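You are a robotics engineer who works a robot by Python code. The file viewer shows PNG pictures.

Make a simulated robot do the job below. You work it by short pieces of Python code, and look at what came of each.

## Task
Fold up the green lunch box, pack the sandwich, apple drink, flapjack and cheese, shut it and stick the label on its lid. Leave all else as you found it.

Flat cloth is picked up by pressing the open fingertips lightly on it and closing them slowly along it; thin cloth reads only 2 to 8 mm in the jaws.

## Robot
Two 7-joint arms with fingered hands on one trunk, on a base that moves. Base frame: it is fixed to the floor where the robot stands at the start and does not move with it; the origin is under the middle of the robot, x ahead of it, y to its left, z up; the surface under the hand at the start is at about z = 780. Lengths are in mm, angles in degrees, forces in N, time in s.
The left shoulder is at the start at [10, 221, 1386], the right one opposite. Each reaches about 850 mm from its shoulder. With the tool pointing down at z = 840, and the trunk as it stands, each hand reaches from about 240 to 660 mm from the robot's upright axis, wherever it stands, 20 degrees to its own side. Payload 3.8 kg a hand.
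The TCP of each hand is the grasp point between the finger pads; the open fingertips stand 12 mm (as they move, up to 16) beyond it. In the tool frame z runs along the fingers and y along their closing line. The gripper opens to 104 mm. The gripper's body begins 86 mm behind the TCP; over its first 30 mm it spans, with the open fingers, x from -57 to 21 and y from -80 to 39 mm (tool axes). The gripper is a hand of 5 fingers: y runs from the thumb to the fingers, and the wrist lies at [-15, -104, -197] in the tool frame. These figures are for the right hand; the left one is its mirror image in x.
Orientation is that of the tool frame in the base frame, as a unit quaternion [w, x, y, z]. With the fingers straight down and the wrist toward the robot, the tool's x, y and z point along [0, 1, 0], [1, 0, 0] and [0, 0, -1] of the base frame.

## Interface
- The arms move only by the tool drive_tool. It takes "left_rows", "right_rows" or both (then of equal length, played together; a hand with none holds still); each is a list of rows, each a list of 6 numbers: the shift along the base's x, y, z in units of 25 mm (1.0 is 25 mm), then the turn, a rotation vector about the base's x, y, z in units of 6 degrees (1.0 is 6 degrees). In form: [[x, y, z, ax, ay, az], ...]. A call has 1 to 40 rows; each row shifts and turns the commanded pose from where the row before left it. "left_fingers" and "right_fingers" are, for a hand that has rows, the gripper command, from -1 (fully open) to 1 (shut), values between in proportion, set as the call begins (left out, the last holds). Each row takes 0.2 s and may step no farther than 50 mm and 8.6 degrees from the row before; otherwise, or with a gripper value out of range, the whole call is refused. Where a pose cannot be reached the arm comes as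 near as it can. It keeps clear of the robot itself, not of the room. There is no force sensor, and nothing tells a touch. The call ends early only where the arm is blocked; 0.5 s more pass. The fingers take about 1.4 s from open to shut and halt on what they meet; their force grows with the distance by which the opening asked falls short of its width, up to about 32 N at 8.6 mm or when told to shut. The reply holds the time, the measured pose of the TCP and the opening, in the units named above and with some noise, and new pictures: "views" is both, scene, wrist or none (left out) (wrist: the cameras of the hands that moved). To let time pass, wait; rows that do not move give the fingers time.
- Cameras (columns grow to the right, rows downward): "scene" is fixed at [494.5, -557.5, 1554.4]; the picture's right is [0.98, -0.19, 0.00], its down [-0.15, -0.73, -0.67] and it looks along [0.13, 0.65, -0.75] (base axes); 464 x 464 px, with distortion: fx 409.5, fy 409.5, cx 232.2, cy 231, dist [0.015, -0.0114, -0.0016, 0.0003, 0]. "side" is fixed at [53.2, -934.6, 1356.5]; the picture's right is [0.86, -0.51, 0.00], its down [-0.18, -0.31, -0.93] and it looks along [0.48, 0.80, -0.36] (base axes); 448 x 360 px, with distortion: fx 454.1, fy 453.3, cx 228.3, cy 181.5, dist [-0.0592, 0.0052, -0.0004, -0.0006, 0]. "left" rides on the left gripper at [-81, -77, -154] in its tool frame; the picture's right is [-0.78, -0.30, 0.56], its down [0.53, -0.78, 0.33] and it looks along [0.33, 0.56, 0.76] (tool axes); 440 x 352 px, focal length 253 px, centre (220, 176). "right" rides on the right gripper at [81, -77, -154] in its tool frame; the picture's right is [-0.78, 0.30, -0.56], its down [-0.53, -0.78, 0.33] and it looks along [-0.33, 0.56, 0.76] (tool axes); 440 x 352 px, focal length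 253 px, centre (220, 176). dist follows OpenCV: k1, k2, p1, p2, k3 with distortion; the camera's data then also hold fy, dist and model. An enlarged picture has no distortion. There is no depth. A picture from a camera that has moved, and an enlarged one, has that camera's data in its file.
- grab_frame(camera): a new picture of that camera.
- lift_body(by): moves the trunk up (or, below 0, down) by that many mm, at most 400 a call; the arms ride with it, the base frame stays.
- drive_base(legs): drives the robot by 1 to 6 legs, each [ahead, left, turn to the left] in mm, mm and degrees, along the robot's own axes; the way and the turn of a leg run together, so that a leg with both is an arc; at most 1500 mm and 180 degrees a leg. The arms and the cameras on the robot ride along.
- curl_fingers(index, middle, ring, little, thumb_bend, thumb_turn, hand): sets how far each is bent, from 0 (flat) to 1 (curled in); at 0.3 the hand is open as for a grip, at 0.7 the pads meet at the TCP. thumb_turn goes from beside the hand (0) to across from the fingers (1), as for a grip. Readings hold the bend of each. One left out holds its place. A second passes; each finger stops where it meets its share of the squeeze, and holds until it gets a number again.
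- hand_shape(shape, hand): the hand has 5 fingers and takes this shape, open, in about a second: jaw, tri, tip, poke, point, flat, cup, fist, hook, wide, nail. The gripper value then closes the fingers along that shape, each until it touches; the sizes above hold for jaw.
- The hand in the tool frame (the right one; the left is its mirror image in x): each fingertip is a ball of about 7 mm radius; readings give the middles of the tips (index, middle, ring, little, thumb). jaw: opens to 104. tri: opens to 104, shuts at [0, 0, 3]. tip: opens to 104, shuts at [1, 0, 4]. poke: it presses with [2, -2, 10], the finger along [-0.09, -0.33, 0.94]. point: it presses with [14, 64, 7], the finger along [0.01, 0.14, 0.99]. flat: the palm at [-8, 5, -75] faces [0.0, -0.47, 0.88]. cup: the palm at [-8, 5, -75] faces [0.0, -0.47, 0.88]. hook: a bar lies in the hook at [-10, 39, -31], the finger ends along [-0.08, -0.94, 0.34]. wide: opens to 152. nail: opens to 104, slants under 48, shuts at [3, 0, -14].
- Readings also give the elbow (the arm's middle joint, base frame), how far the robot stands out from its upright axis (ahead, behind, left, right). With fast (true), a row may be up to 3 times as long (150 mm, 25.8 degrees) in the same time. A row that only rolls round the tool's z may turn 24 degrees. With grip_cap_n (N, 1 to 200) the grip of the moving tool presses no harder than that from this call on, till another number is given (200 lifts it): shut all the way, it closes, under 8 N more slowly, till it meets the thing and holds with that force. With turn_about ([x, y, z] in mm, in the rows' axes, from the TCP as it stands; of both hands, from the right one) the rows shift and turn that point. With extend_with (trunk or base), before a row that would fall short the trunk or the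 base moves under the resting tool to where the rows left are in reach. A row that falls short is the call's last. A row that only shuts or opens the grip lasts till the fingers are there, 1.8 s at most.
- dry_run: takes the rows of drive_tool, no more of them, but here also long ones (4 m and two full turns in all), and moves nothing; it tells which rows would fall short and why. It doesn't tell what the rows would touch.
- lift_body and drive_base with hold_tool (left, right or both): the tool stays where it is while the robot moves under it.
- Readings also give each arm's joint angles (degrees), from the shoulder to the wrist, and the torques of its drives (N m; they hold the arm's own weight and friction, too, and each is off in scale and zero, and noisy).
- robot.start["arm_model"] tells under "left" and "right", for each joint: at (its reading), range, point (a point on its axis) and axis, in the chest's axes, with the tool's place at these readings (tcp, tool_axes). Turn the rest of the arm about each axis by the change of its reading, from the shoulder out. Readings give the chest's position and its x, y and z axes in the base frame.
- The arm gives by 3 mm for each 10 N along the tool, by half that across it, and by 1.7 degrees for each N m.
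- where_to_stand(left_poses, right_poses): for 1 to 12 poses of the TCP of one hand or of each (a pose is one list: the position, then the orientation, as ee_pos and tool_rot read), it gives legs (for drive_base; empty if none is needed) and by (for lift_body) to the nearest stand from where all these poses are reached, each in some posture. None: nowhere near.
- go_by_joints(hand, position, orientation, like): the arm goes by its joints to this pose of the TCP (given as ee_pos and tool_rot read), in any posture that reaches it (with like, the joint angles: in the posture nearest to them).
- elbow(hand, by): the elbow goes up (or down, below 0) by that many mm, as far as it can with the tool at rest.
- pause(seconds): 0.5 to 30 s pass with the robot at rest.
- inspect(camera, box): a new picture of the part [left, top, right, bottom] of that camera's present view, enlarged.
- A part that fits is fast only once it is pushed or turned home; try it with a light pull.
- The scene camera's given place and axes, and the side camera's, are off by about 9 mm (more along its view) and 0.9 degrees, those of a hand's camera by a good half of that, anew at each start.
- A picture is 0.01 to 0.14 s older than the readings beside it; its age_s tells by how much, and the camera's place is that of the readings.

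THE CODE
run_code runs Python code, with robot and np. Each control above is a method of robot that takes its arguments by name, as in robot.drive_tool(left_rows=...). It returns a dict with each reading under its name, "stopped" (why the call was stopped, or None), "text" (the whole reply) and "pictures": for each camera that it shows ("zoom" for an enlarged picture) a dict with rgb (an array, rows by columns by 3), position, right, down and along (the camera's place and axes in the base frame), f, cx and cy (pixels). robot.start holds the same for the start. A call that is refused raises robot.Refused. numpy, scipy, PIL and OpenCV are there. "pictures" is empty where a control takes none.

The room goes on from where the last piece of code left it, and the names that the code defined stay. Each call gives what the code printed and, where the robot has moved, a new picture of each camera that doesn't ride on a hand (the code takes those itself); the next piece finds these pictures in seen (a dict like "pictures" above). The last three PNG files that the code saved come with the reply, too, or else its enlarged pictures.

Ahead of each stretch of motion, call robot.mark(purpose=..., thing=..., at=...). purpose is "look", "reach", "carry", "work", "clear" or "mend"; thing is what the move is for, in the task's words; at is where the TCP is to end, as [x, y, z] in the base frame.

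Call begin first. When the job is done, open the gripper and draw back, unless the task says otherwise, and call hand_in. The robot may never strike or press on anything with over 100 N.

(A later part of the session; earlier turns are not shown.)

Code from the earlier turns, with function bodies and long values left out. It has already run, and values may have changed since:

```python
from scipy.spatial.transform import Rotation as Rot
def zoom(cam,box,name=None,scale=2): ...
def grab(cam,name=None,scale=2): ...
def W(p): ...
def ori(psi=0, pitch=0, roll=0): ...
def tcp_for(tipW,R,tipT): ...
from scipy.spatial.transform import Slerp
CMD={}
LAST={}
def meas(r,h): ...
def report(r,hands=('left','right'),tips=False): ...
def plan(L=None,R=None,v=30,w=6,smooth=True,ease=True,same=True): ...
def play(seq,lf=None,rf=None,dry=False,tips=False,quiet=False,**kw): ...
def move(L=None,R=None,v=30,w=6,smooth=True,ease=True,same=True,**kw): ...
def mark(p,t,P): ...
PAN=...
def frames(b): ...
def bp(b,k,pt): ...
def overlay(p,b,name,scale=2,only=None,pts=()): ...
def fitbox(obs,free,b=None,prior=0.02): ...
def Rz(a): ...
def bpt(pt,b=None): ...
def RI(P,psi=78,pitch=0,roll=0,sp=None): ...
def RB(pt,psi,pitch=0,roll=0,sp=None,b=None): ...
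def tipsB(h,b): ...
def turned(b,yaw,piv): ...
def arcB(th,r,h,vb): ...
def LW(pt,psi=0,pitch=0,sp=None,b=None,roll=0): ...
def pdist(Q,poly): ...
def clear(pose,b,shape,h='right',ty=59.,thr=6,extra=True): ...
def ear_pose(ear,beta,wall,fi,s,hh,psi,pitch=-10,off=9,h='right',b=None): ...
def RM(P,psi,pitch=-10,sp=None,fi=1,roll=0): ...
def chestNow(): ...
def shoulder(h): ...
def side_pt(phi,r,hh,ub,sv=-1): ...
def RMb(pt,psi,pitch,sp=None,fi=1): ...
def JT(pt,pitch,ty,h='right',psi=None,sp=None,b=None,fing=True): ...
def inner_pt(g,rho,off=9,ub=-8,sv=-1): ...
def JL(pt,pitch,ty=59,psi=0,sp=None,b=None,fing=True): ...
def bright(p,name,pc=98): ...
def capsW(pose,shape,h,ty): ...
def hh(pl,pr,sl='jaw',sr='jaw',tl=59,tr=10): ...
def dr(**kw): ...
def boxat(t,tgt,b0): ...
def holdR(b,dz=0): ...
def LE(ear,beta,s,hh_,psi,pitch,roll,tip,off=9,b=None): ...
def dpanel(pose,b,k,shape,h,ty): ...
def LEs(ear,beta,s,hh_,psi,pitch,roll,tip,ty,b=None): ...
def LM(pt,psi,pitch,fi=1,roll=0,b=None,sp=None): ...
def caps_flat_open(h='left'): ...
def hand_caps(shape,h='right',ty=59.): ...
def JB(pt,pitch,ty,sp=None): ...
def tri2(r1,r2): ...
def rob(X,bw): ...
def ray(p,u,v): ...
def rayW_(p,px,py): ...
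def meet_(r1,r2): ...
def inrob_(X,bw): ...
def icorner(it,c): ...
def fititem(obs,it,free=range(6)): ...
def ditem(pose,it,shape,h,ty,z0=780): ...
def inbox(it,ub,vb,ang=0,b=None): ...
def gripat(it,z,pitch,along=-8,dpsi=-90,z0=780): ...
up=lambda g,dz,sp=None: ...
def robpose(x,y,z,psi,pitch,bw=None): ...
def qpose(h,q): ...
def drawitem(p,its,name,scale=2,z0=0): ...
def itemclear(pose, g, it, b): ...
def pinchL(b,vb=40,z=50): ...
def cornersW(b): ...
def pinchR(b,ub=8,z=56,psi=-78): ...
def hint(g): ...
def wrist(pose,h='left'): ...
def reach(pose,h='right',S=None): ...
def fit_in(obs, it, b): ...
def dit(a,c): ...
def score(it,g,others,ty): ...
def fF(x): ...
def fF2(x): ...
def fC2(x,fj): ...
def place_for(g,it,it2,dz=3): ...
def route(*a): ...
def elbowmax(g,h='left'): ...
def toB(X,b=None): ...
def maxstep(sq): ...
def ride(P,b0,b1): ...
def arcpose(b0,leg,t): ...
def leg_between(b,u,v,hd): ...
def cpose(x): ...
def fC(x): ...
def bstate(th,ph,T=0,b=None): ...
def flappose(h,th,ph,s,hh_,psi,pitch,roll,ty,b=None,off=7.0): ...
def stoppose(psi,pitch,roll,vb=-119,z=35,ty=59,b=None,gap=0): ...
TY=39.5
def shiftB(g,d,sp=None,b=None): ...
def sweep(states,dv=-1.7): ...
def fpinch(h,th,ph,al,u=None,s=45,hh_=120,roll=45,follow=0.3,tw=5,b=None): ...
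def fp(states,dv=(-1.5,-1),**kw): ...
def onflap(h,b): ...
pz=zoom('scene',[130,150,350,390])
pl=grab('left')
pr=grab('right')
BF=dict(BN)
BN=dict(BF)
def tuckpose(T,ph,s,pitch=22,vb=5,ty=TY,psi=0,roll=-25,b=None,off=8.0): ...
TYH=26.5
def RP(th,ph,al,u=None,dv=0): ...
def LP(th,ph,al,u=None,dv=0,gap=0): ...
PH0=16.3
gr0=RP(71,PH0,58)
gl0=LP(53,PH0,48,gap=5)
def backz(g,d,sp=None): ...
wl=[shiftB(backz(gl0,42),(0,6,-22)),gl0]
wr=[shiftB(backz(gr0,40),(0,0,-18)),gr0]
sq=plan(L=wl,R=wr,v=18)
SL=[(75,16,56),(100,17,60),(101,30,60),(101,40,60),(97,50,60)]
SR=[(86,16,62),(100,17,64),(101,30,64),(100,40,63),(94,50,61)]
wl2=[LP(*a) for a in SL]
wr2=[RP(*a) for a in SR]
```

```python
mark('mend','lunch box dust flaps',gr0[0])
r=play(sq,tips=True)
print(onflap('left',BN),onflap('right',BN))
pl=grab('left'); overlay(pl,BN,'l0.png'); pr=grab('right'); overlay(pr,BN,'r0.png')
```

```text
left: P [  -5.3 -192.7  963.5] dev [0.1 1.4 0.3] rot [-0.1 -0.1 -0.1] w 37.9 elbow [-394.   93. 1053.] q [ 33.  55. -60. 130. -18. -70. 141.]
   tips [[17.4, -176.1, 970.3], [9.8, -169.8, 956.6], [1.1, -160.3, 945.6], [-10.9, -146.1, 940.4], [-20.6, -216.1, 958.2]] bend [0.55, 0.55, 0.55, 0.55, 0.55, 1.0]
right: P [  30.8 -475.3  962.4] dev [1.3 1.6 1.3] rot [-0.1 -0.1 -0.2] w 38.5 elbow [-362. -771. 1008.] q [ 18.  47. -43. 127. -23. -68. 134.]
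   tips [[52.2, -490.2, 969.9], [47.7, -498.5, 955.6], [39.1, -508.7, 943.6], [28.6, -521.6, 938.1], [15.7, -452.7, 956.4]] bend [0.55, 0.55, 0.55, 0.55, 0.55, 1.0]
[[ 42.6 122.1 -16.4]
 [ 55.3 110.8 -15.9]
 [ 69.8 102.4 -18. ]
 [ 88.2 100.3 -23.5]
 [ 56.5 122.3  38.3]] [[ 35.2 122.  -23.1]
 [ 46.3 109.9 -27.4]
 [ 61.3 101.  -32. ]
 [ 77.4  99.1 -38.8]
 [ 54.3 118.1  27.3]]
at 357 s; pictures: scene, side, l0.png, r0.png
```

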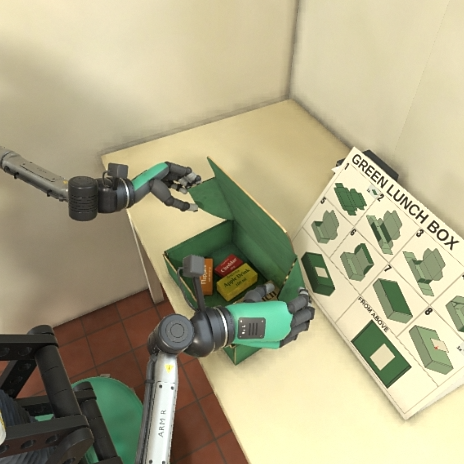

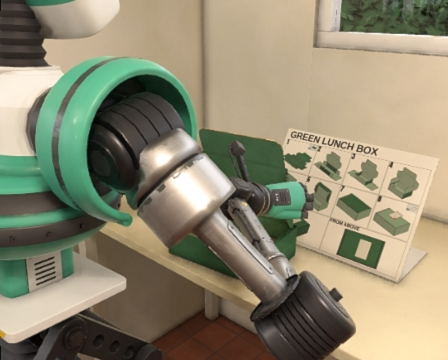

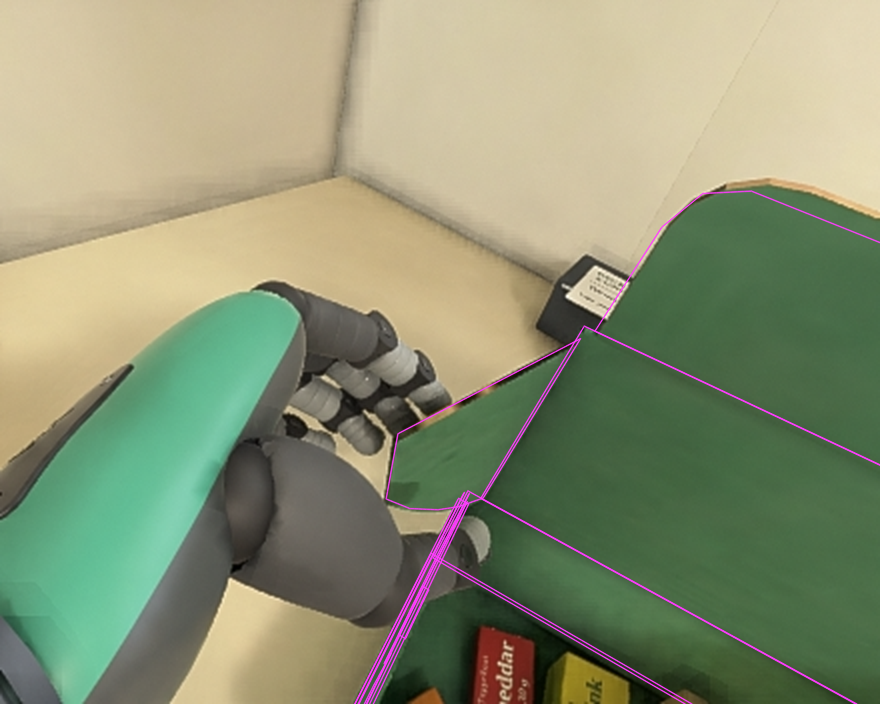

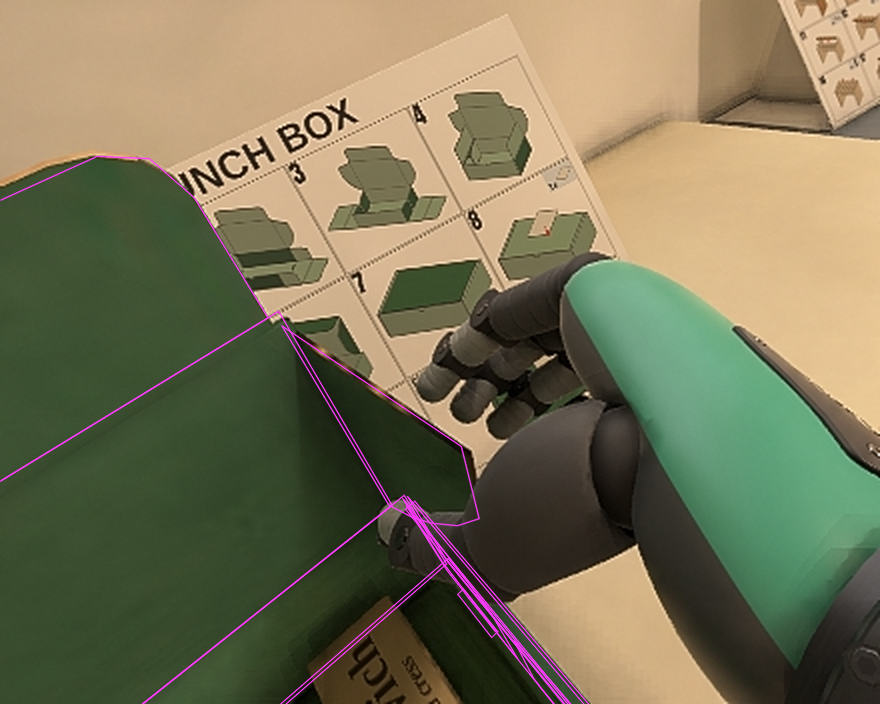

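```python
r=robot.drive_tool(right_rows=[[0]*6],right_fingers=1,grip_cap_n=12); report(r,['right'])
SL=[(60,14,50),(80,13,56),(100,14,60)]; SR=[(78,14,60),(90,13,63),(102,14,65)]
wl2=[LP(*a,gap=-3.5,dv=-1) for a in SL]; wr2=[RP(*a,dv=0.5) for a in SR]
mark('work','lunch box dust flaps',wr2[-1][0])
r=move(L=wl2,R=wr2,v=8,w=4,tips=True)
bb=bstate(98,14); print(onflap('left',bb),onflap('right',bb))
pz=zoom('scene',[130,130,370,390]); overlay(pz,bb,'s0.png'); pl=grab('left'); overlay(pl,bb,'l0.png'); pr=grab('right'); overlay(pr,bb,'r0.png')
```

```text
right: P [  31.2 -475.7  962.1] dev [1.6 1.1 1. ] rot [-0.1 -0.2 -0.2] w 0.5 elbow [-362. -771. 1008.] q [ 18.  47. -43. 127. -23. -68. 134.]
left: P [  -7.2 -237.2  963.3] dev [-0.9  1.8  0.1] rot [0.  0.1 0.4] w 37.9 elbow [-357.   23. 1002.] q [ 34.  37. -63. 125. -25. -91. 139.]
   tips [[11.3, -215.5, 968.5], [2.6, -211.7, 955.5], [-8.1, -204.6, 944.5], [-23.0, -193.5, 939.2], [-17.2, -263.4, 958.9]] bend [0.54, 0.55, 0.55, 0.55, 0.55, 1.0]
right: P [  30.3 -451.2  964.2] dev [ 1.5 -1.3  0.4] rot [-0.2  0.1 -0.4] w 1.2 elbow [-344. -726.  980.] q [ 21.  36. -46. 125. -28. -80. 132.]
   tips [[41.0, -453.8, 967.7], [31.2, -458.5, 954.4], [19.6, -462.1, 941.9], [7.8, -476.7, 935.8], [28.8, -445.0, 963.3]] bend [0.67, 0.71, 0.72, 0.71, 0.7, 1.0]
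[[ 39.4 121.8  -5.9]
 [ 49.7 111.2 -12.1]
 [ 60.6 102.8 -22. ]
 [ 73.1 101.  -36.6]
 [ 80.3 120.7  33.1]] [[ 38.2 120.5  -1.1]
 [ 50.7 110.1  -6.5]
 [ 64.8 100.8 -10.7]
 [ 77.4  98.1 -25.8]
 [ 51.3 118.9   7.2]]
at 361 s; pictures: scene, side, s0.png, l0.png, r0.png
```

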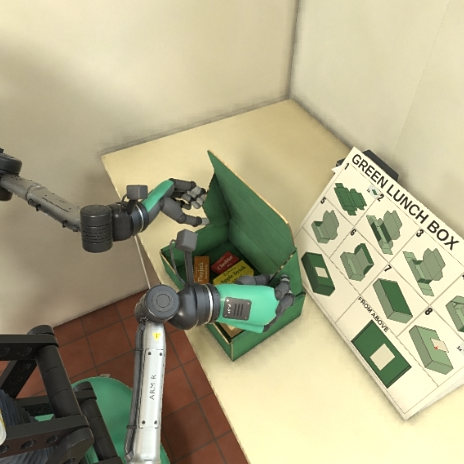

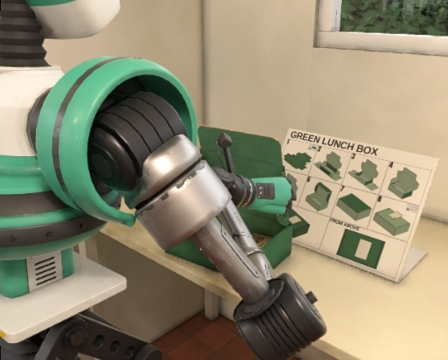

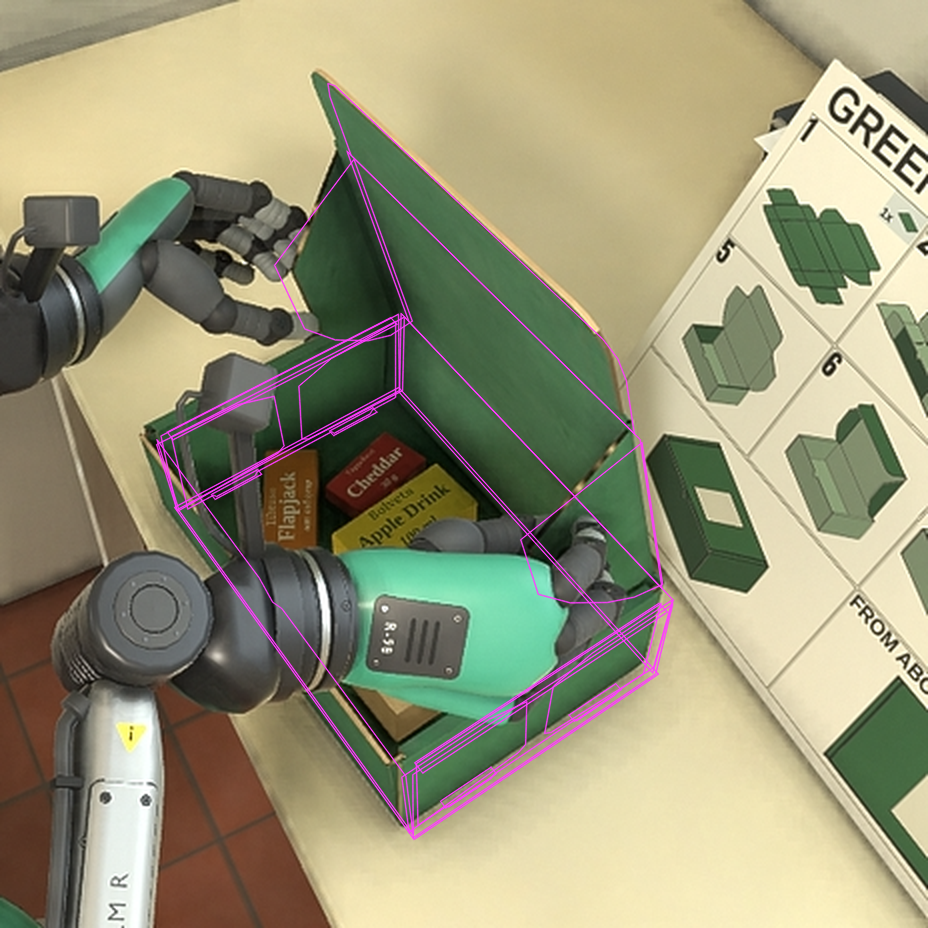

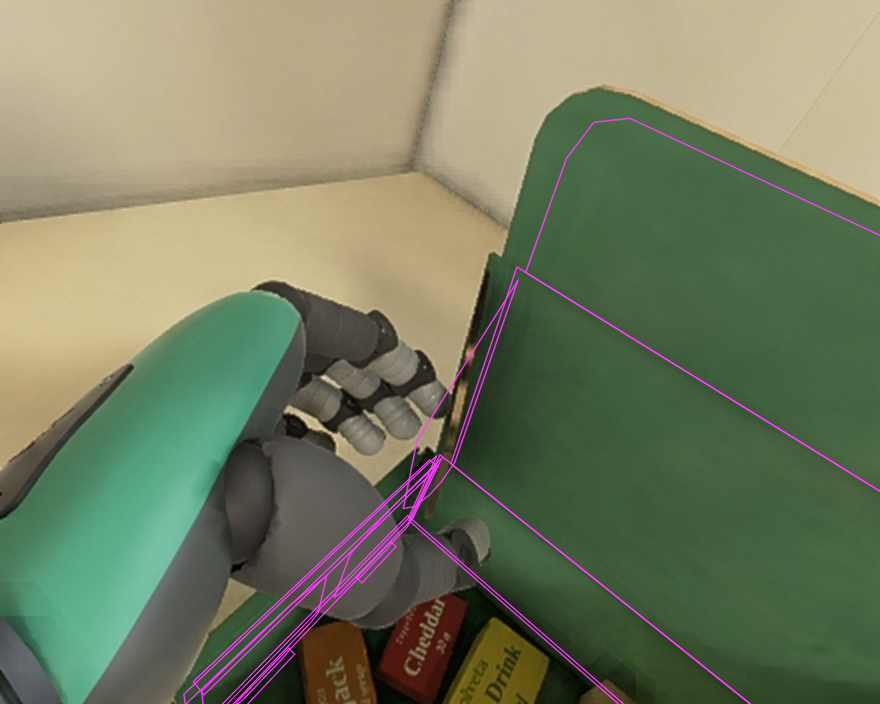

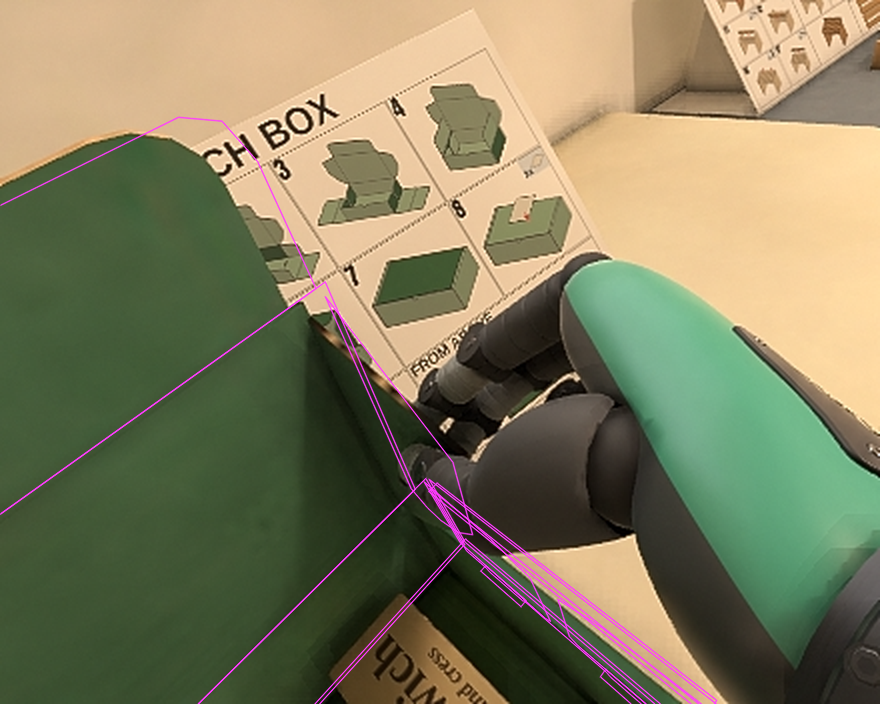

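```python
BN=fitbox([(pz,'oR',(-87,-134,-3),403,827),(pz,'oR',(87,-134,-3),644,663),(pz,'F',(-165,131,-1.5),141,436),(pz,'F',(-165,-131,-1.5),393,764),(pz,'oL',(-87,211,-3),147,424),(pz,'lid',(335,122,0),336,143),(pz,'lid',(335,-122,-3),631,422),(pz,'dL',(304,191,0),292,273),
 (pl,'lid',(335,122,0),492,255),(pl,'dL',(304,191,-1.5),449,446),(pl,'dL',(240,191,-1.5),430,516),(pr,'lid',(335,-122,0),301,304),(pr,'dR',(304,-191,0),445,452)],['u','v','yaw','lid','dL','dR'],dict(bb,dL=115,dR=90),prior=0.01)
print(onflap('left',BN),onflap('right',BN))
overlay(pz,BN,'s0.png'); overlay(pr,BN,'r0.png'); pz3=zoom('scene',[245,255,315,325],'s2.png')
```

```text
{'u': 0.7, 'v': -329.6, 'yaw': 7.3, 'lid': 14.9, 'dL': 117.4, 'dR': 89.3} res [ 1.6  1.3  1.   0.7  0.7 -1.3 -0.5  0.2 -0.6  1.  -1.4 -0.9  0.2 -1.4  1.  -1.5 -0.  -0.7  0.5  0.3 -1.  -0.4 -1.  -1.9  2.7  2.7]
[[ 38.1 120.5  -8.3]
 [ 45.6 109.8 -17.6]
 [ 52.4 101.3 -30.6]
 [ 59.1  99.3 -48.6]
 [ 89.9 119.2  14.3]] [[ 38.7 120.   -5.8]
 [ 51.8 109.4  -9.1]
 [ 66.4 100.  -11. ]
 [ 81.2  97.2 -23.8]
 [ 50.3 118.2   4.5]]
at 361 s; pictures: s0.png, r0.png, s2.png
```

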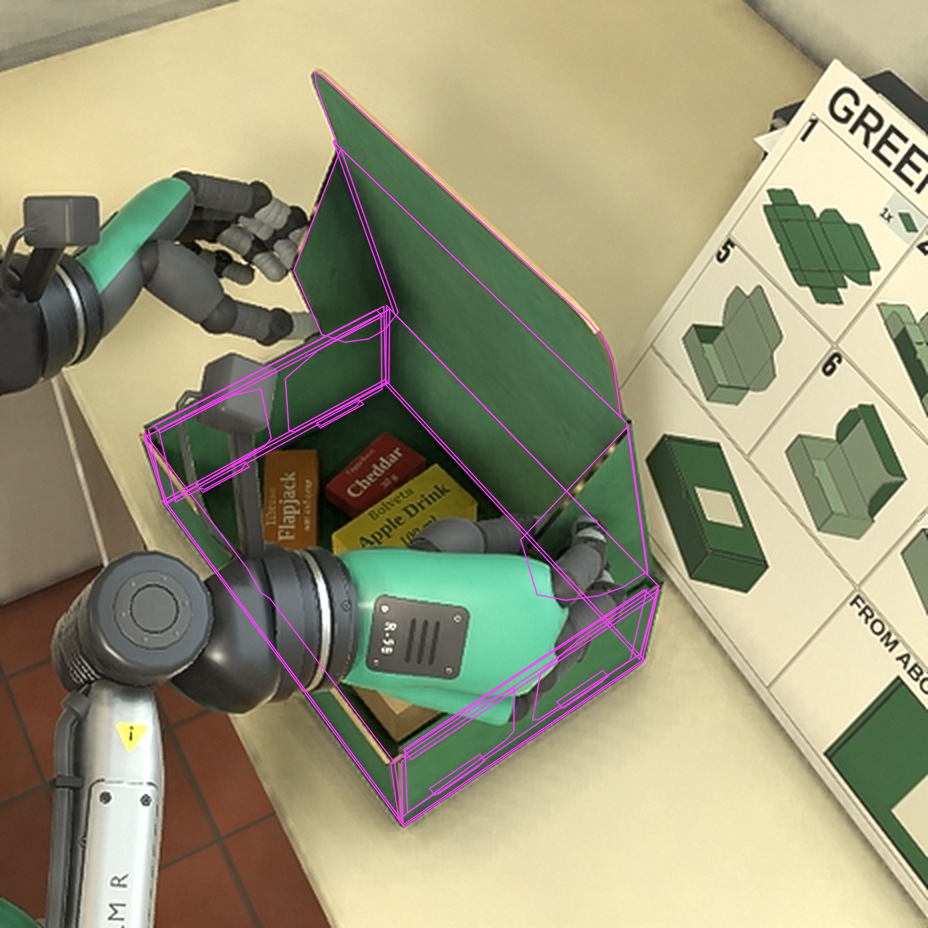

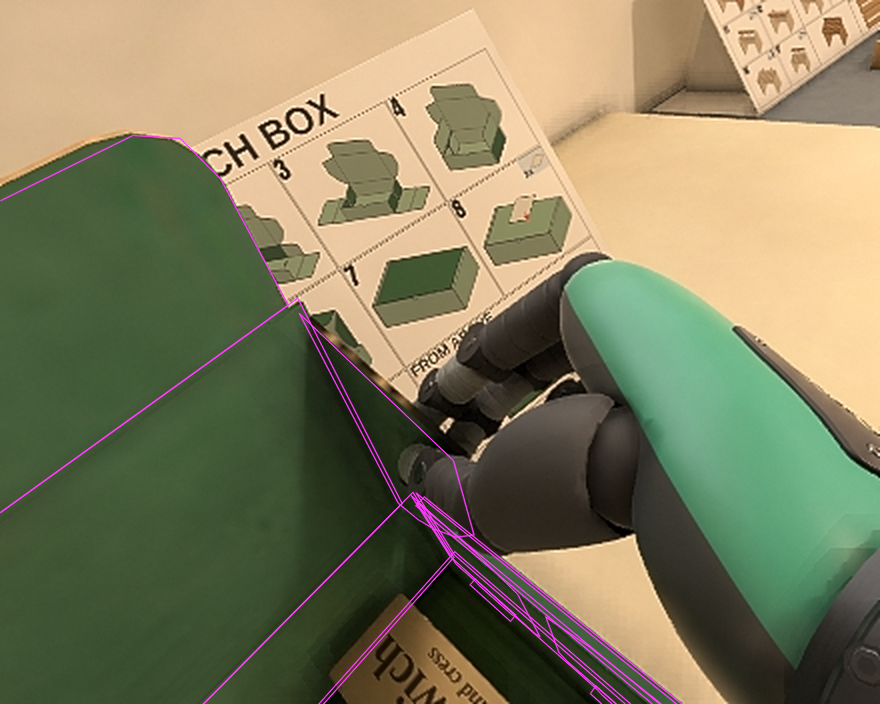

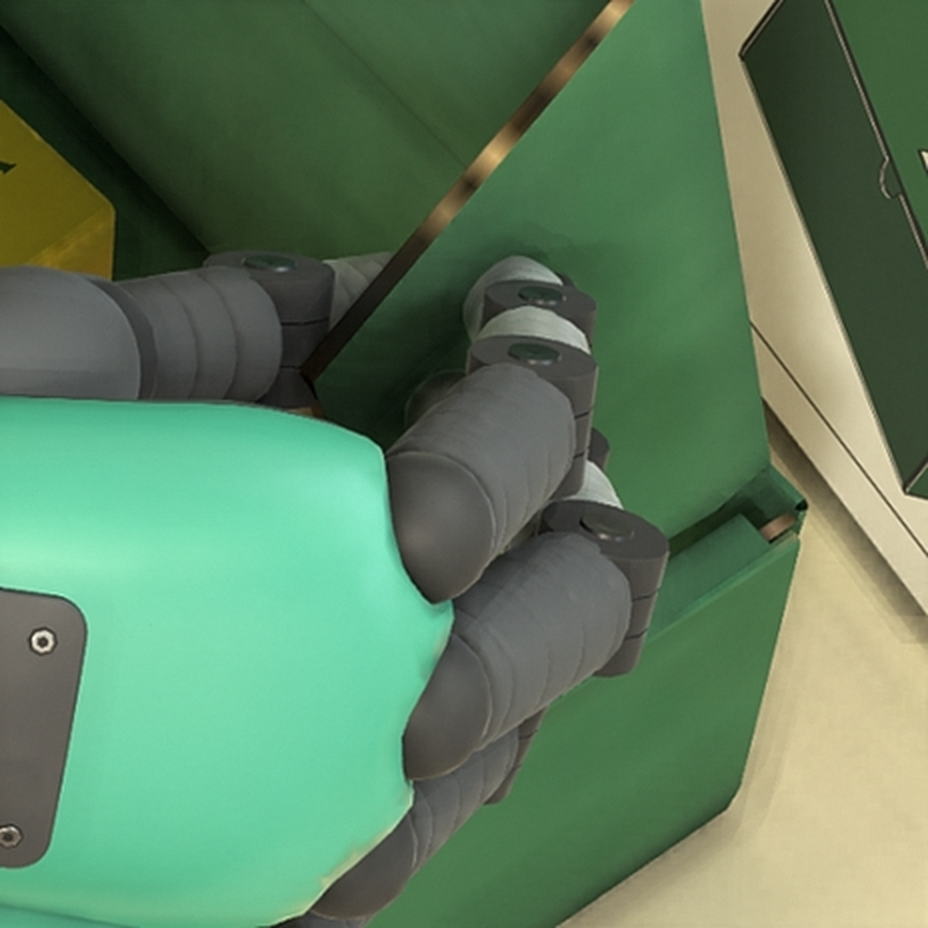

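```python
BF.update(u=0.7,v=-329.6,yaw=7.3); BX=dict(BF)
SL=[(112,15,58),(106,24,57),(103,33,56)]; SR=[(97,15,72),(98,24,73),(98,33,73)]
wl2=[LP(*a,gap=-2.5,dv=-1) for a in SL]; wr2=[shiftB(RP(*a),(-1,0,-1.5)) for a in SR]
SL3=[(100,42,55),(97,49,55)]; SR3=[(96,42,70),(93,49,66)]
wl3=[LP(*a,gap=-2.5,dv=-1) for a in SL3]; wr3=[shiftB(RP(*a),(-1,0,-1.5)) for a in SR3]
print([hh(a,c,tl=TYH,tr=8.5) for a,c in zip(wl2+wl3,wr2+wr3)]); t=dr(L=wl2+wl3,R=wr2+wr3,v=8,w=4); print(t)
if 'every row' in t[1]:
    mark('work','lunch box lid',wr3[-1][0])
    r=move(L=wl2,R=wr2,v=8,w=4,tips=True)
    bb=bstate(98,32); bb['dL']=103; print(onflap('left',bb),onflap('right',bb))
    pz=zoom('scene',[130,130,370,390]); overlay(pz,bb,'s0.png'); pl=grab('left'); overlay(pl,bb,'l0.png'); pz3=zoom('scene',[240,265,320,345],'s2.png')
```

```text
[(55, 'wrist', 'wrist'), (59, 'wrist', 'wrist'), (65, 'wrist', 'wrist'), (86, 'wrist', 'wrist'), (104, 'cam', 'cam')]
(13, 'every row is in reach')
left: P [ -41.9 -230.6  930. ] dev [-0.9  1.9 -0.5] rot [ 0.1 -0.   0.3] w 37.3 elbow [-393.   45. 1003.] q [ 27.  43. -71. 125. -43. -84. 151.]
   tips [[-24.8, -211.9, 939.8], [-29.6, -205.6, 925.0], [-37.9, -197.5, 912.6], [-51.1, -185.4, 905.4], [-52.4, -256.0, 923.0]] bend [0.55, 0.55, 0.55, 0.55, 0.56, 1.0]
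right: P [  -3.3 -447.2  933.9] dev [ 0.2 -0.2  2.5] rot [ 0.2 -0.  -0.4] w 0.4 elbow [-377. -715.  961.] q [ 14.  33. -54. 120. -52. -82. 151.]
   tips [[6.0, -451.4, 939.2], [-0.9, -454.9, 924.1], [-10.6, -455.6, 909.2], [-22.6, -468.2, 899.9], [-4.3, -439.9, 932.6]] bend [0.67, 0.7, 0.72, 0.71, 0.7, 1.0]
[[ 41.8 120.6  -7.6]
 [ 51.2 110.2 -16.8]
 [ 61.5 103.5 -28.5]
 [ 71.6 103.5 -44.9]
 [ 86.8 123.9  23.4]] [[ 42.3 120.   -5.4]
 [ 56.  111.1 -10. ]
 [ 72.  103.6 -11.7]
 [ 86.7 102.9 -24.9]
 [ 54.9 119.1   5.7]]
at 364 s; pictures: scene, side, s0.png, l0.png, s2.png
```

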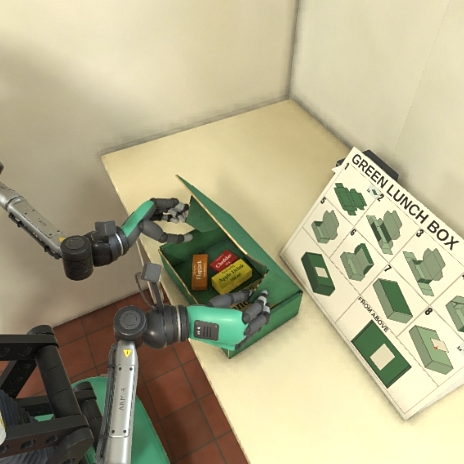

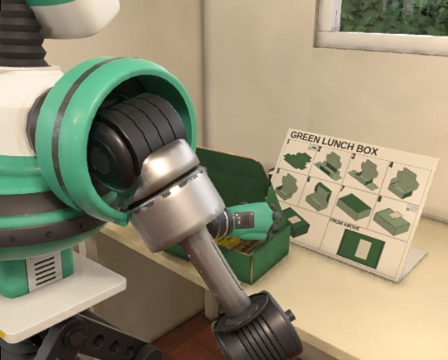

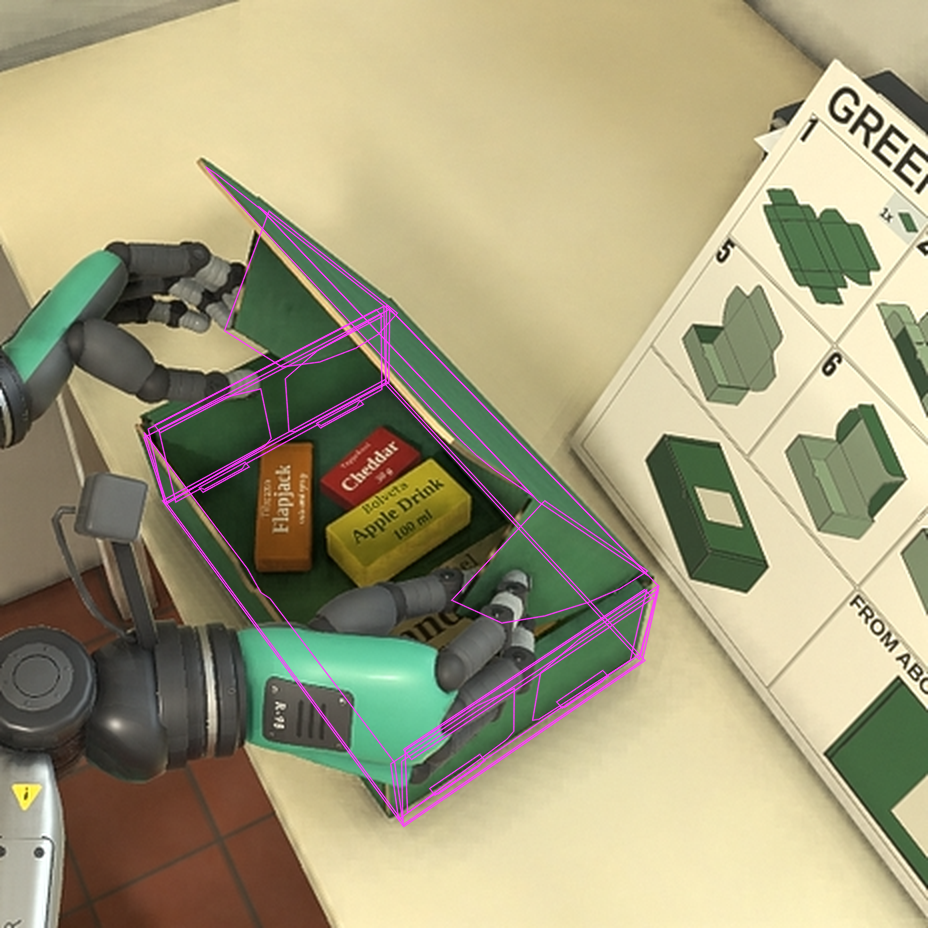

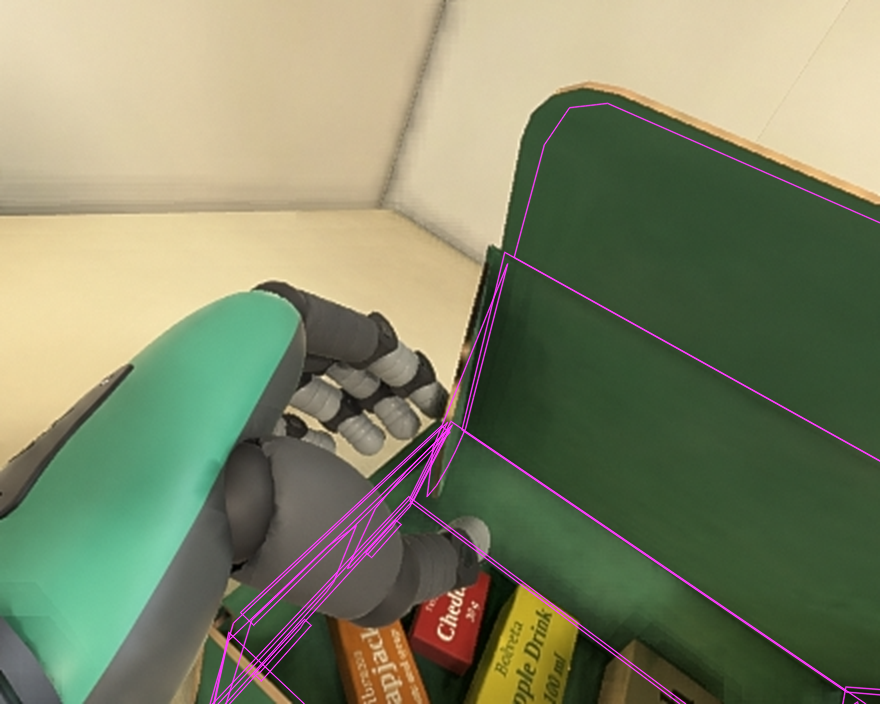

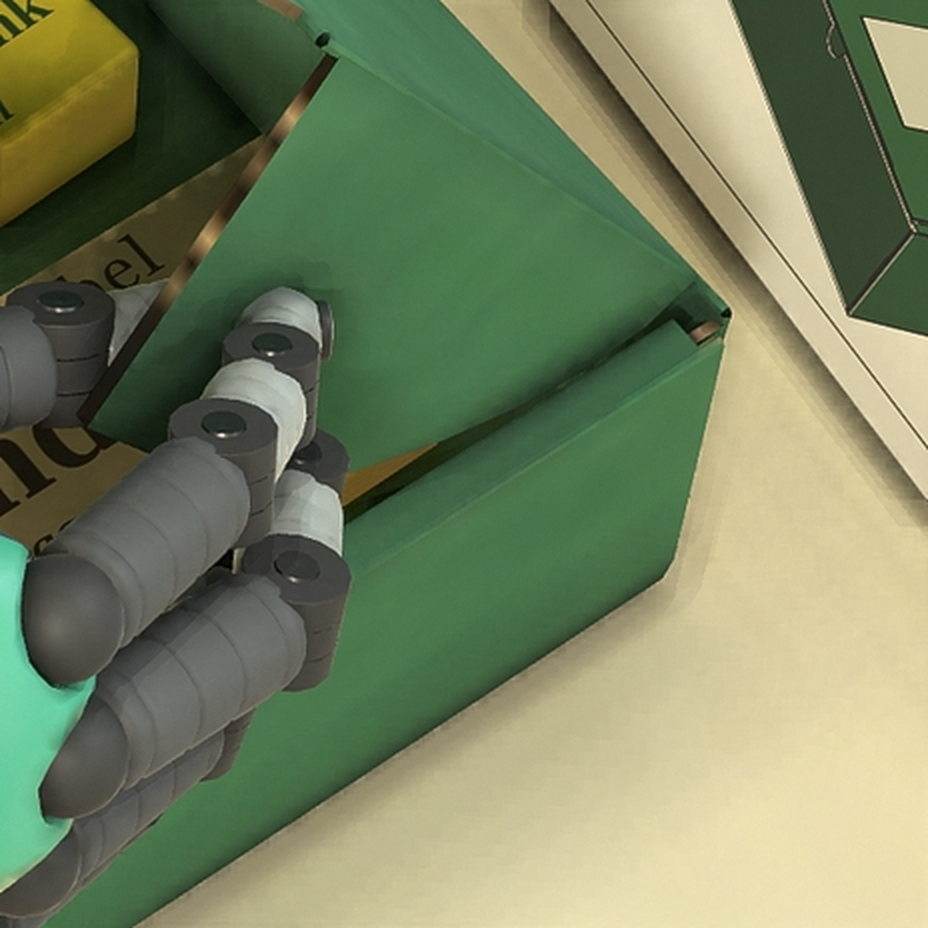

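```python
BN=fitbox([(pz,'oR',(-87,-134,-3),390,819),(pz,'oR',(87,-134,-3),637,656),(pz,'F',(-165,131,-1.5),138,429),(pz,'oL',(-87,211,-3),144,416),(pz,'lid',(335,122,-3),259,196),(pz,'lid',(335,-122,-3),532,497),(pz,'dL',(304,191,0),235,328),(pz,'dR',(304,-191,-3),455,613),
 (pl,'lid',(335,122,0),492,247),(pl,'dL',(304,191,-1.5),452,420),(pl,'dL',(240,191,-1.5),438,495),(pl,'F',(-165,131,-1.5),214,628)],['u','v','yaw','lid','dL','dR'],bb,prior=0.01)
print(onflap('left',BN),onflap('right',BN))
BF.update(u=BN['u'],v=BN['v'],yaw=BN['yaw']); BX=dict(BF)
SL3=[(103,41,55),(97,49,55)]; SR3=[(92,41,69),(91,49,65)]
wl3=[LP(*a,gap=-2.5,dv=-1) for a in SL3]; wr3=[shiftB(RP(*a),(-1,0,-1.5)) for a in SR3]
print(toB(CMD['right'][0]),[toB(a[0]) for a in wr3],[hh(a,c,tl=TYH,tr=8.5) for a,c in zip(wl3,wr3)]); t=dr(L=wl3,R=wr3,v=8,w=4); print(t)
if 'every row' in t[1] and abs(BN['v']+326)<6:
    r=move(L=wl3,R=wr3,v=8,w=4,tips=True)
    bb=bstate(92,48); bb['dL']=97; print(onflap('left',bb),onflap('right',bb))
    pz=zoom('scene',[130,150,350,390]); overlay(pz,bb,'s0.png'); pl=grab('left'); overlay(pl,bb,'l0.png'); pr=grab('right'); overlay(pr,bb,'r0.png')
```

```text
{'u': -1.2, 'v': -323.7, 'yaw': 6.4, 'lid': 32.9, 'dL': 112.4, 'dR': 89.1} res [ 2.   1.6 -0.4  3.  -0.3 -2.1 -1.6  0.9  0.6 -1.1  0.3 -3.7 -0.3 -0.   0.3 -0.3  0.8 -2.  -1.5  7.3  0.2 -0.8 -0.4 -2.8]
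[[ 44.1 120.5  -9.2]
 [ 51.8 110.  -19.8]
 [ 60.1 103.3 -32.9]
 [ 67.7 103.3 -50.7]
 [ 93.2 123.   14.6]] [[ 41.3 117.9  -5.1]
 [ 55.4 108.9  -7.5]
 [ 71.4 101.2  -6.9]
 [ 87.8 100.2 -17.9]
 [ 52.2 117.    7.7]]
[ -16.  -122.3  148.4] [array([ -28.4, -121.3,  132.7]), array([ -35.1, -122.3,  116. ])] [(92, 'wrist', 'wrist'), (108, 'cam', 'cam')]
(7, 'every row is in reach')
left: P [ -58.4 -220.2  896.4] dev [-0.7  3.1 -0. ] rot [-0.3 -0.   0.3] w 38.3 elbow [-413.   53. 1005.] q [ 24.  45. -76. 118. -58. -81. 164.]
   tips [[-42.0, -202.2, 908.7], [-44.8, -195.5, 893.6], [-51.1, -186.9, 880.4], [-62.8, -174.3, 871.6], [-68.7, -245.1, 887.5]] bend [0.56, 0.55, 0.55, 0.55, 0.56, 1.0]
right: P [ -21.2 -447.3  903.5] dev [1.2 1.8 4.5] rot [ 0.3 -0.2 -0.5] w 0.5 elbow [-391. -735.  971.] q [ 11.  38. -60. 112. -68. -75. 167.]
   tips [[-12.6, -450.3, 910.5], [-17.9, -454.1, 894.3], [-23.1, -457.1, 878.3], [-31.9, -471.3, 867.7], [-23.0, -438.6, 901.2]] bend [0.67, 0.71, 0.72, 0.71, 0.7, 1.0]
[[ 41.1 119.2  -8.4]
 [ 52.8 110.6 -16.9]
 [ 64.9 105.7 -27.6]
 [ 76.4 107.5 -43. ]
 [ 82.3 128.3  26.6]] [[ 39.3 119.3  -3.9]
 [ 55.  112.6  -7.7]
 [ 70.5 106.1 -10.6]
 [ 84.8 106.6 -24.2]
 [ 52.7 119.7   8.4]]
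at 366 s; pictures: scene, side, s0.png, l0.png, r0.png
```

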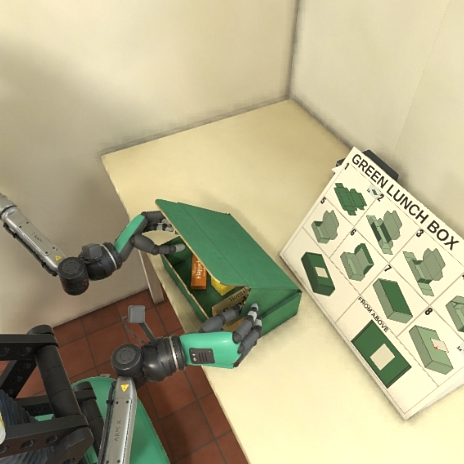

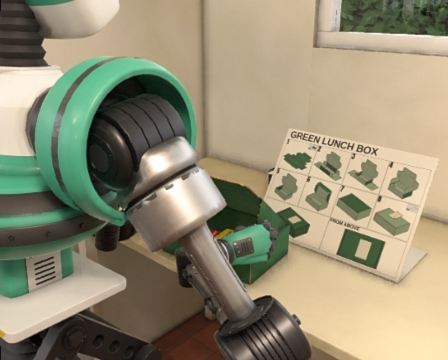

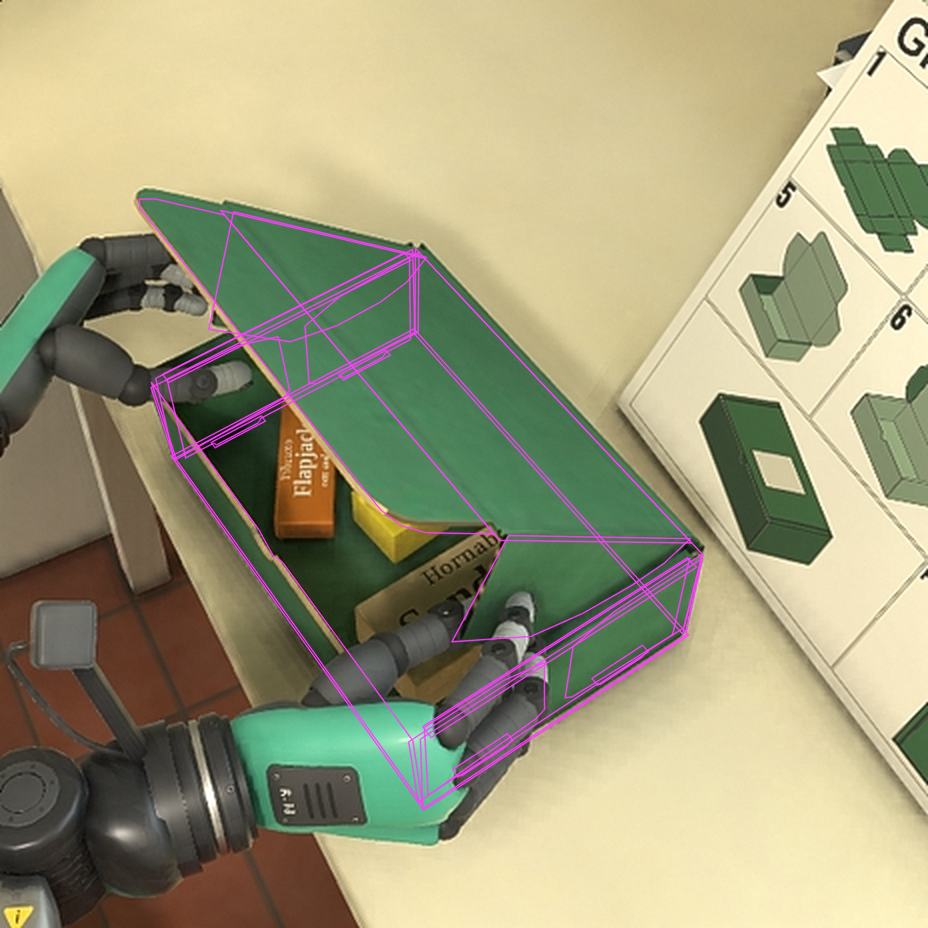

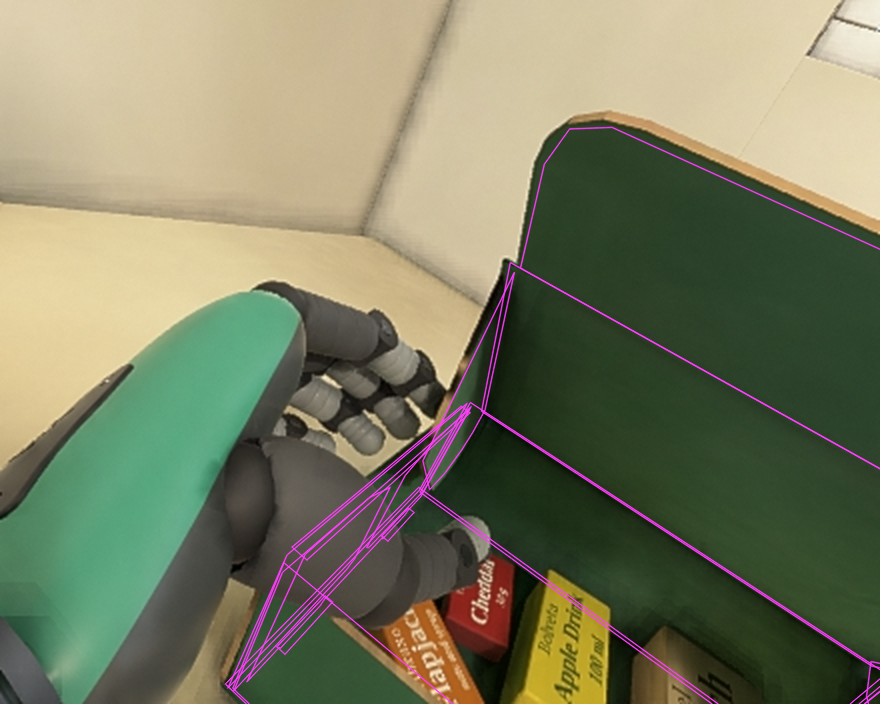

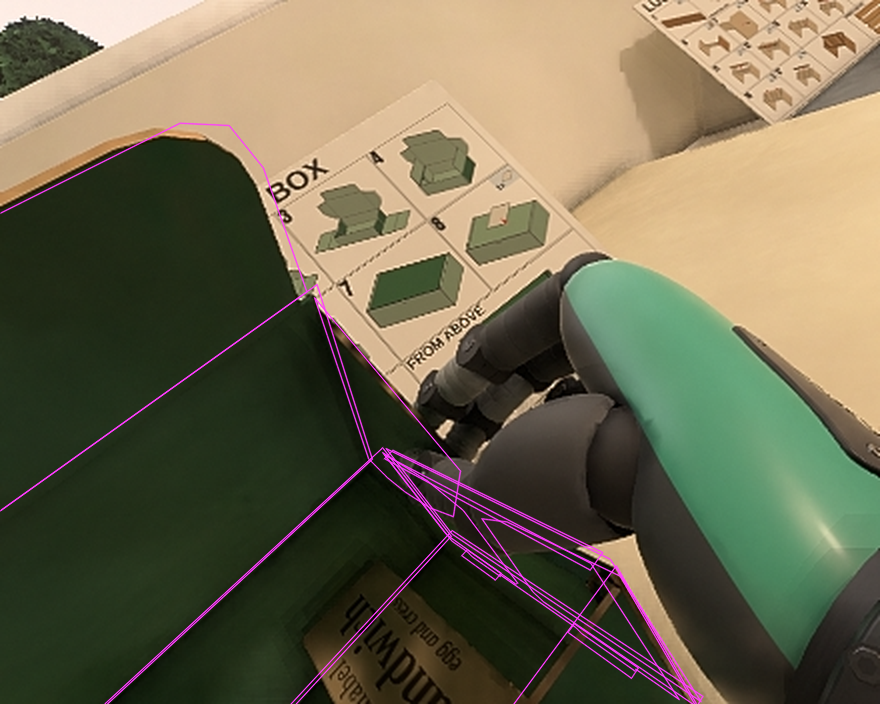

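```python
BN=fitbox([(pz,'oR',(87,-134,-3),686,633),(pz,'oR',(87,-211,-3),703,553),(pz,'F',(-165,131,-1.5),150,388),(pz,'oL',(-87,211,-3),155,373),(pz,'lid',(335,122,-3),225,202),(pz,'lid',(335,-122,-3),502,531),(pz,'lid',(166,122,-3),420,244),(pz,'T',(400,-105,-1.5),386,511),(pz,'T',(400,105,-1.5),136,198),
 (pl,'lid',(335,122,0),506,260),(pl,'T',(400,105,-1.5),610,116),(pl,'F',(-165,131,-1.5),250,592),(pr,'lid',(335,-122,0),306,297),(pr,'T',(400,-105,-1.5),158,132),(pr,'F',(-165,-131,-1.5),612,572)],['u','v','yaw','lid','T'],bb,prior=0.01)
BF.update(u=BN['u'],v=BN['v'],yaw=BN['yaw']); BX=dict(BF); PH=BN['lid']+BN['B']-90; print(PH)
def tuckpose(T,ph,s,pitch=22,vb=0,ty=TY,psi=0,roll=-18,b=None,off=7.0):
    bb=bstate(89,ph,T,b=b); X=bp(bb,'T',(335+s,vb,-3-off)); R=ori(psi+bb['yaw'],pitch,roll)
    return (tcp_for(X,R,[0,-ty,2.5]),R),bb
t0,_=tuckpose(0,PH,54,pitch=30,off=17)
P0,R0=CMD['left']; Rm=Slerp([0,1],Rot.from_matrix([R0,t0[1]]))
wl=[shiftB((P0,Rm(0.05).as_matrix()),(-22,40,16),16),(bpt((-78,190,215),BF),Rm(0.45).as_matrix()),(bpt((-62,125,292),BF),Rm(0.85).as_matrix()),(t0[0]+Rz(BF['yaw'])@[-3,22,18],t0[1]),t0+(14,)]
sq=plan(L=wl,v=28,w=7.5); bb=dict(BN,dL=89)
for a in sq['left']: print(np.round(toB(a[0])),reach(a,'left'),clear(a,bb,'jaw','left',TY,thr=12),hh(a,CMD['right'],tl=TY,tr=8.5)[0])
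TK=[(0,54,30),(15,53,29),(35,51,27),(55,48.5,24),(75,46,21),(90,44.5,19),(103,43,17)]
tk=[tuckpose(T_,PH,s,pitch=p)[0] for T_,s,p in TK]
for a,x in zip(tk,TK): bb2=bstate(89,PH,x[0]); print(x,np.round(toB(a[0])),clear(a,bb2,'jaw','left',TY,thr=14),hh(a,CMD['right'],tl=TY,tr=8.5),round(dpanel(meas(LAST,'right'),bb2,'T','jaw','right',8.5)[0],1))
print(dr(L=wl+tk,v=28,w=7.5),maxstep(sq))
```

```text
{'u': -1.8, 'v': -320.7, 'yaw': 7.4, 'lid': 49.3, 'T': 0.3} res [ 0.4 -0.9  0.1  1.  -3.4 -2.3 -4.   1.2 -3.6  0.9  0.9 -1.2 -0.1  4.5 -0.6 -3.8  0.4  3.  -0.8 -0.7 -0.2  0.   7.2 -8.1  0.6 -2.8  1.6 -1.4  0.2 -0.8]
47.80000000000001
[-47. 109. 114.] 368 i/dL:4.1 m/dL:11.4 114
[-53. 120. 117.] 358  124
[-60. 133. 123.] 345  137
[-66. 145. 131.] 331  151
[-71. 161. 148.] 303  169
[-75. 177. 174.] 269  191
[-78. 188. 202.] 239  212
[-78. 188. 225.] 218  222
[-75. 176. 252.] 202  219
[-70. 155. 276.] 198  210
[-64. 133. 290.] 205  200
[-58. 110. 291.] 219  184
[-49.  82. 289.] 241  164
[-40.  53. 285.] 264  145
[-34.  31. 280.] 283  132
[-31.  18. 274.] 294  121
[-30.  10. 266.] 301 t/T:11.8 113
[-30.   7. 261.] 303 t/T:8.2 109
(0, 54, 30) [-37.   7. 254.] t/T:-2.0 (101, 't', 'cam') 51.4
(15, 53, 29) [-46.   7. 243.] t/T:-1.5 (91, 't', 'cam') 51.2
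(35, 51, 27) [-51.   6. 224.] t/T:-1.5 (82, 't', 'cam') 51.1
(55, 48.5, 24) [-50.   6. 205.] t/T:-1.5 (80, 't', 'cam') 37.2
(75, 46, 21) [-43.   5. 188.] r/lid:13.1 t/T:-1.5 (84, 't', 'cam') 20.2
(90, 44.5, 19) [-35.   5. 178.] m/lid:11.8 r/lid:9.7 l/lid:13.5 t/T:-1.5 (84, 'cam', 'cam') 13.0
(103, 43, 17) [-27.   4. 170.] m/lid:11.2 r/lid:9.2 l/lid:13.4 t/T:-1.5 (86, 't', 't') 5.1
(22, 'left hand would fall short: row 7, 8, 9, 10, 11 (row 7: joint 4 at its end (1 is at the shoulder); short by 11.0 mm and 2.0 degrees; another posture of the arm reaches the last pose; with extend_with the robot looks for a place fr') 32.03712381331999
at 366 s; pictures: scene, side
```

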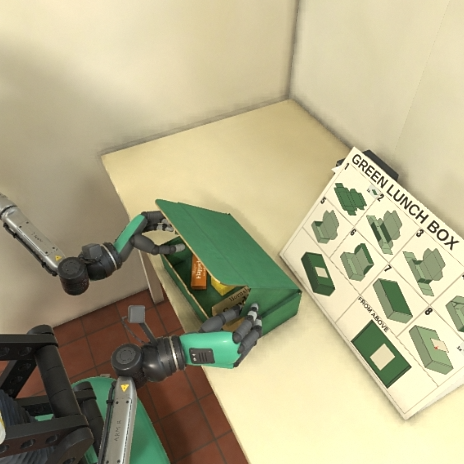

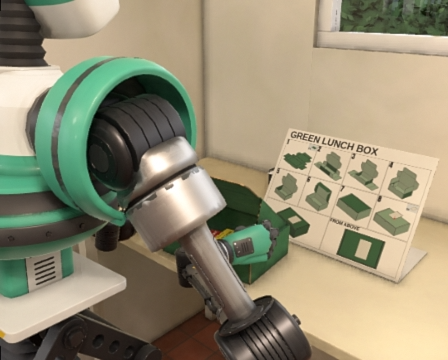

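```python
t0,_=tuckpose(0,PH,54,pitch=27,off=16)
Rm=Slerp([0,1],Rot.from_matrix([R0,ori(BF['yaw'],14,-22)]))
wl=[shiftB((P0,Rm(0.05).as_matrix()),(-20,42,14),16),(bpt((-42,200,185),BF),Rm(0.45).as_matrix()),(bpt((8,168,268),BF),Rm(0.95).as_matrix()),(bpt((-6,80,290),BF),ori(BF['yaw'],20,-20)),t0+(20,)]
sq=plan(L=wl,v=28,w=7.5)
for a in sq['left']: print(np.round(toB(a[0])),reach(a,'left'),clear(a,bb,'jaw','left',TY,thr=12),hh(a,CMD['right'],tl=TY,tr=8.5)[0])
TK=[(0,54,27),(15,53,26),(35,51,24),(55,48.5,21),(75,46,18),(90,44.5,15),(102,43,12)]
tk=[tuckpose(T_,PH,s,pitch=p)[0] for T_,s,p in TK]
print(dr(L=wl+tk,v=28,w=7.5),maxstep(sq))
```

```text
[-48. 109. 114.] 367 i/dL:3.8 m/dL:11.2 114
[-57. 120. 117.] 356  125
[-63. 134. 122.] 342  140
[-62. 150. 129.] 328  158
[-57. 171. 145.] 302  188
[-49. 192. 166.] 281  219
[-41. 200. 187.] 267  237
[-28. 196. 210.] 265  248
[-10. 187. 235.] 276  259
[  4. 176. 257.] 294  266
[  8. 165. 270.] 305  264
[  4. 142. 279.] 299  246
[ -1. 110. 286.] 296  221
[ -6.  82. 289.] 297  198
[-10.  61. 288.] 298  178
[-16.  42. 283.] 299  158
[-22.  25. 275.] 301  138
[-27.  12. 265.] 304  120
[-30.   6. 259.] 306 t/T:7.8 111
(23, 'every row is in reach') 32.70402198847867
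at 366 s; pictures: scene, side
```

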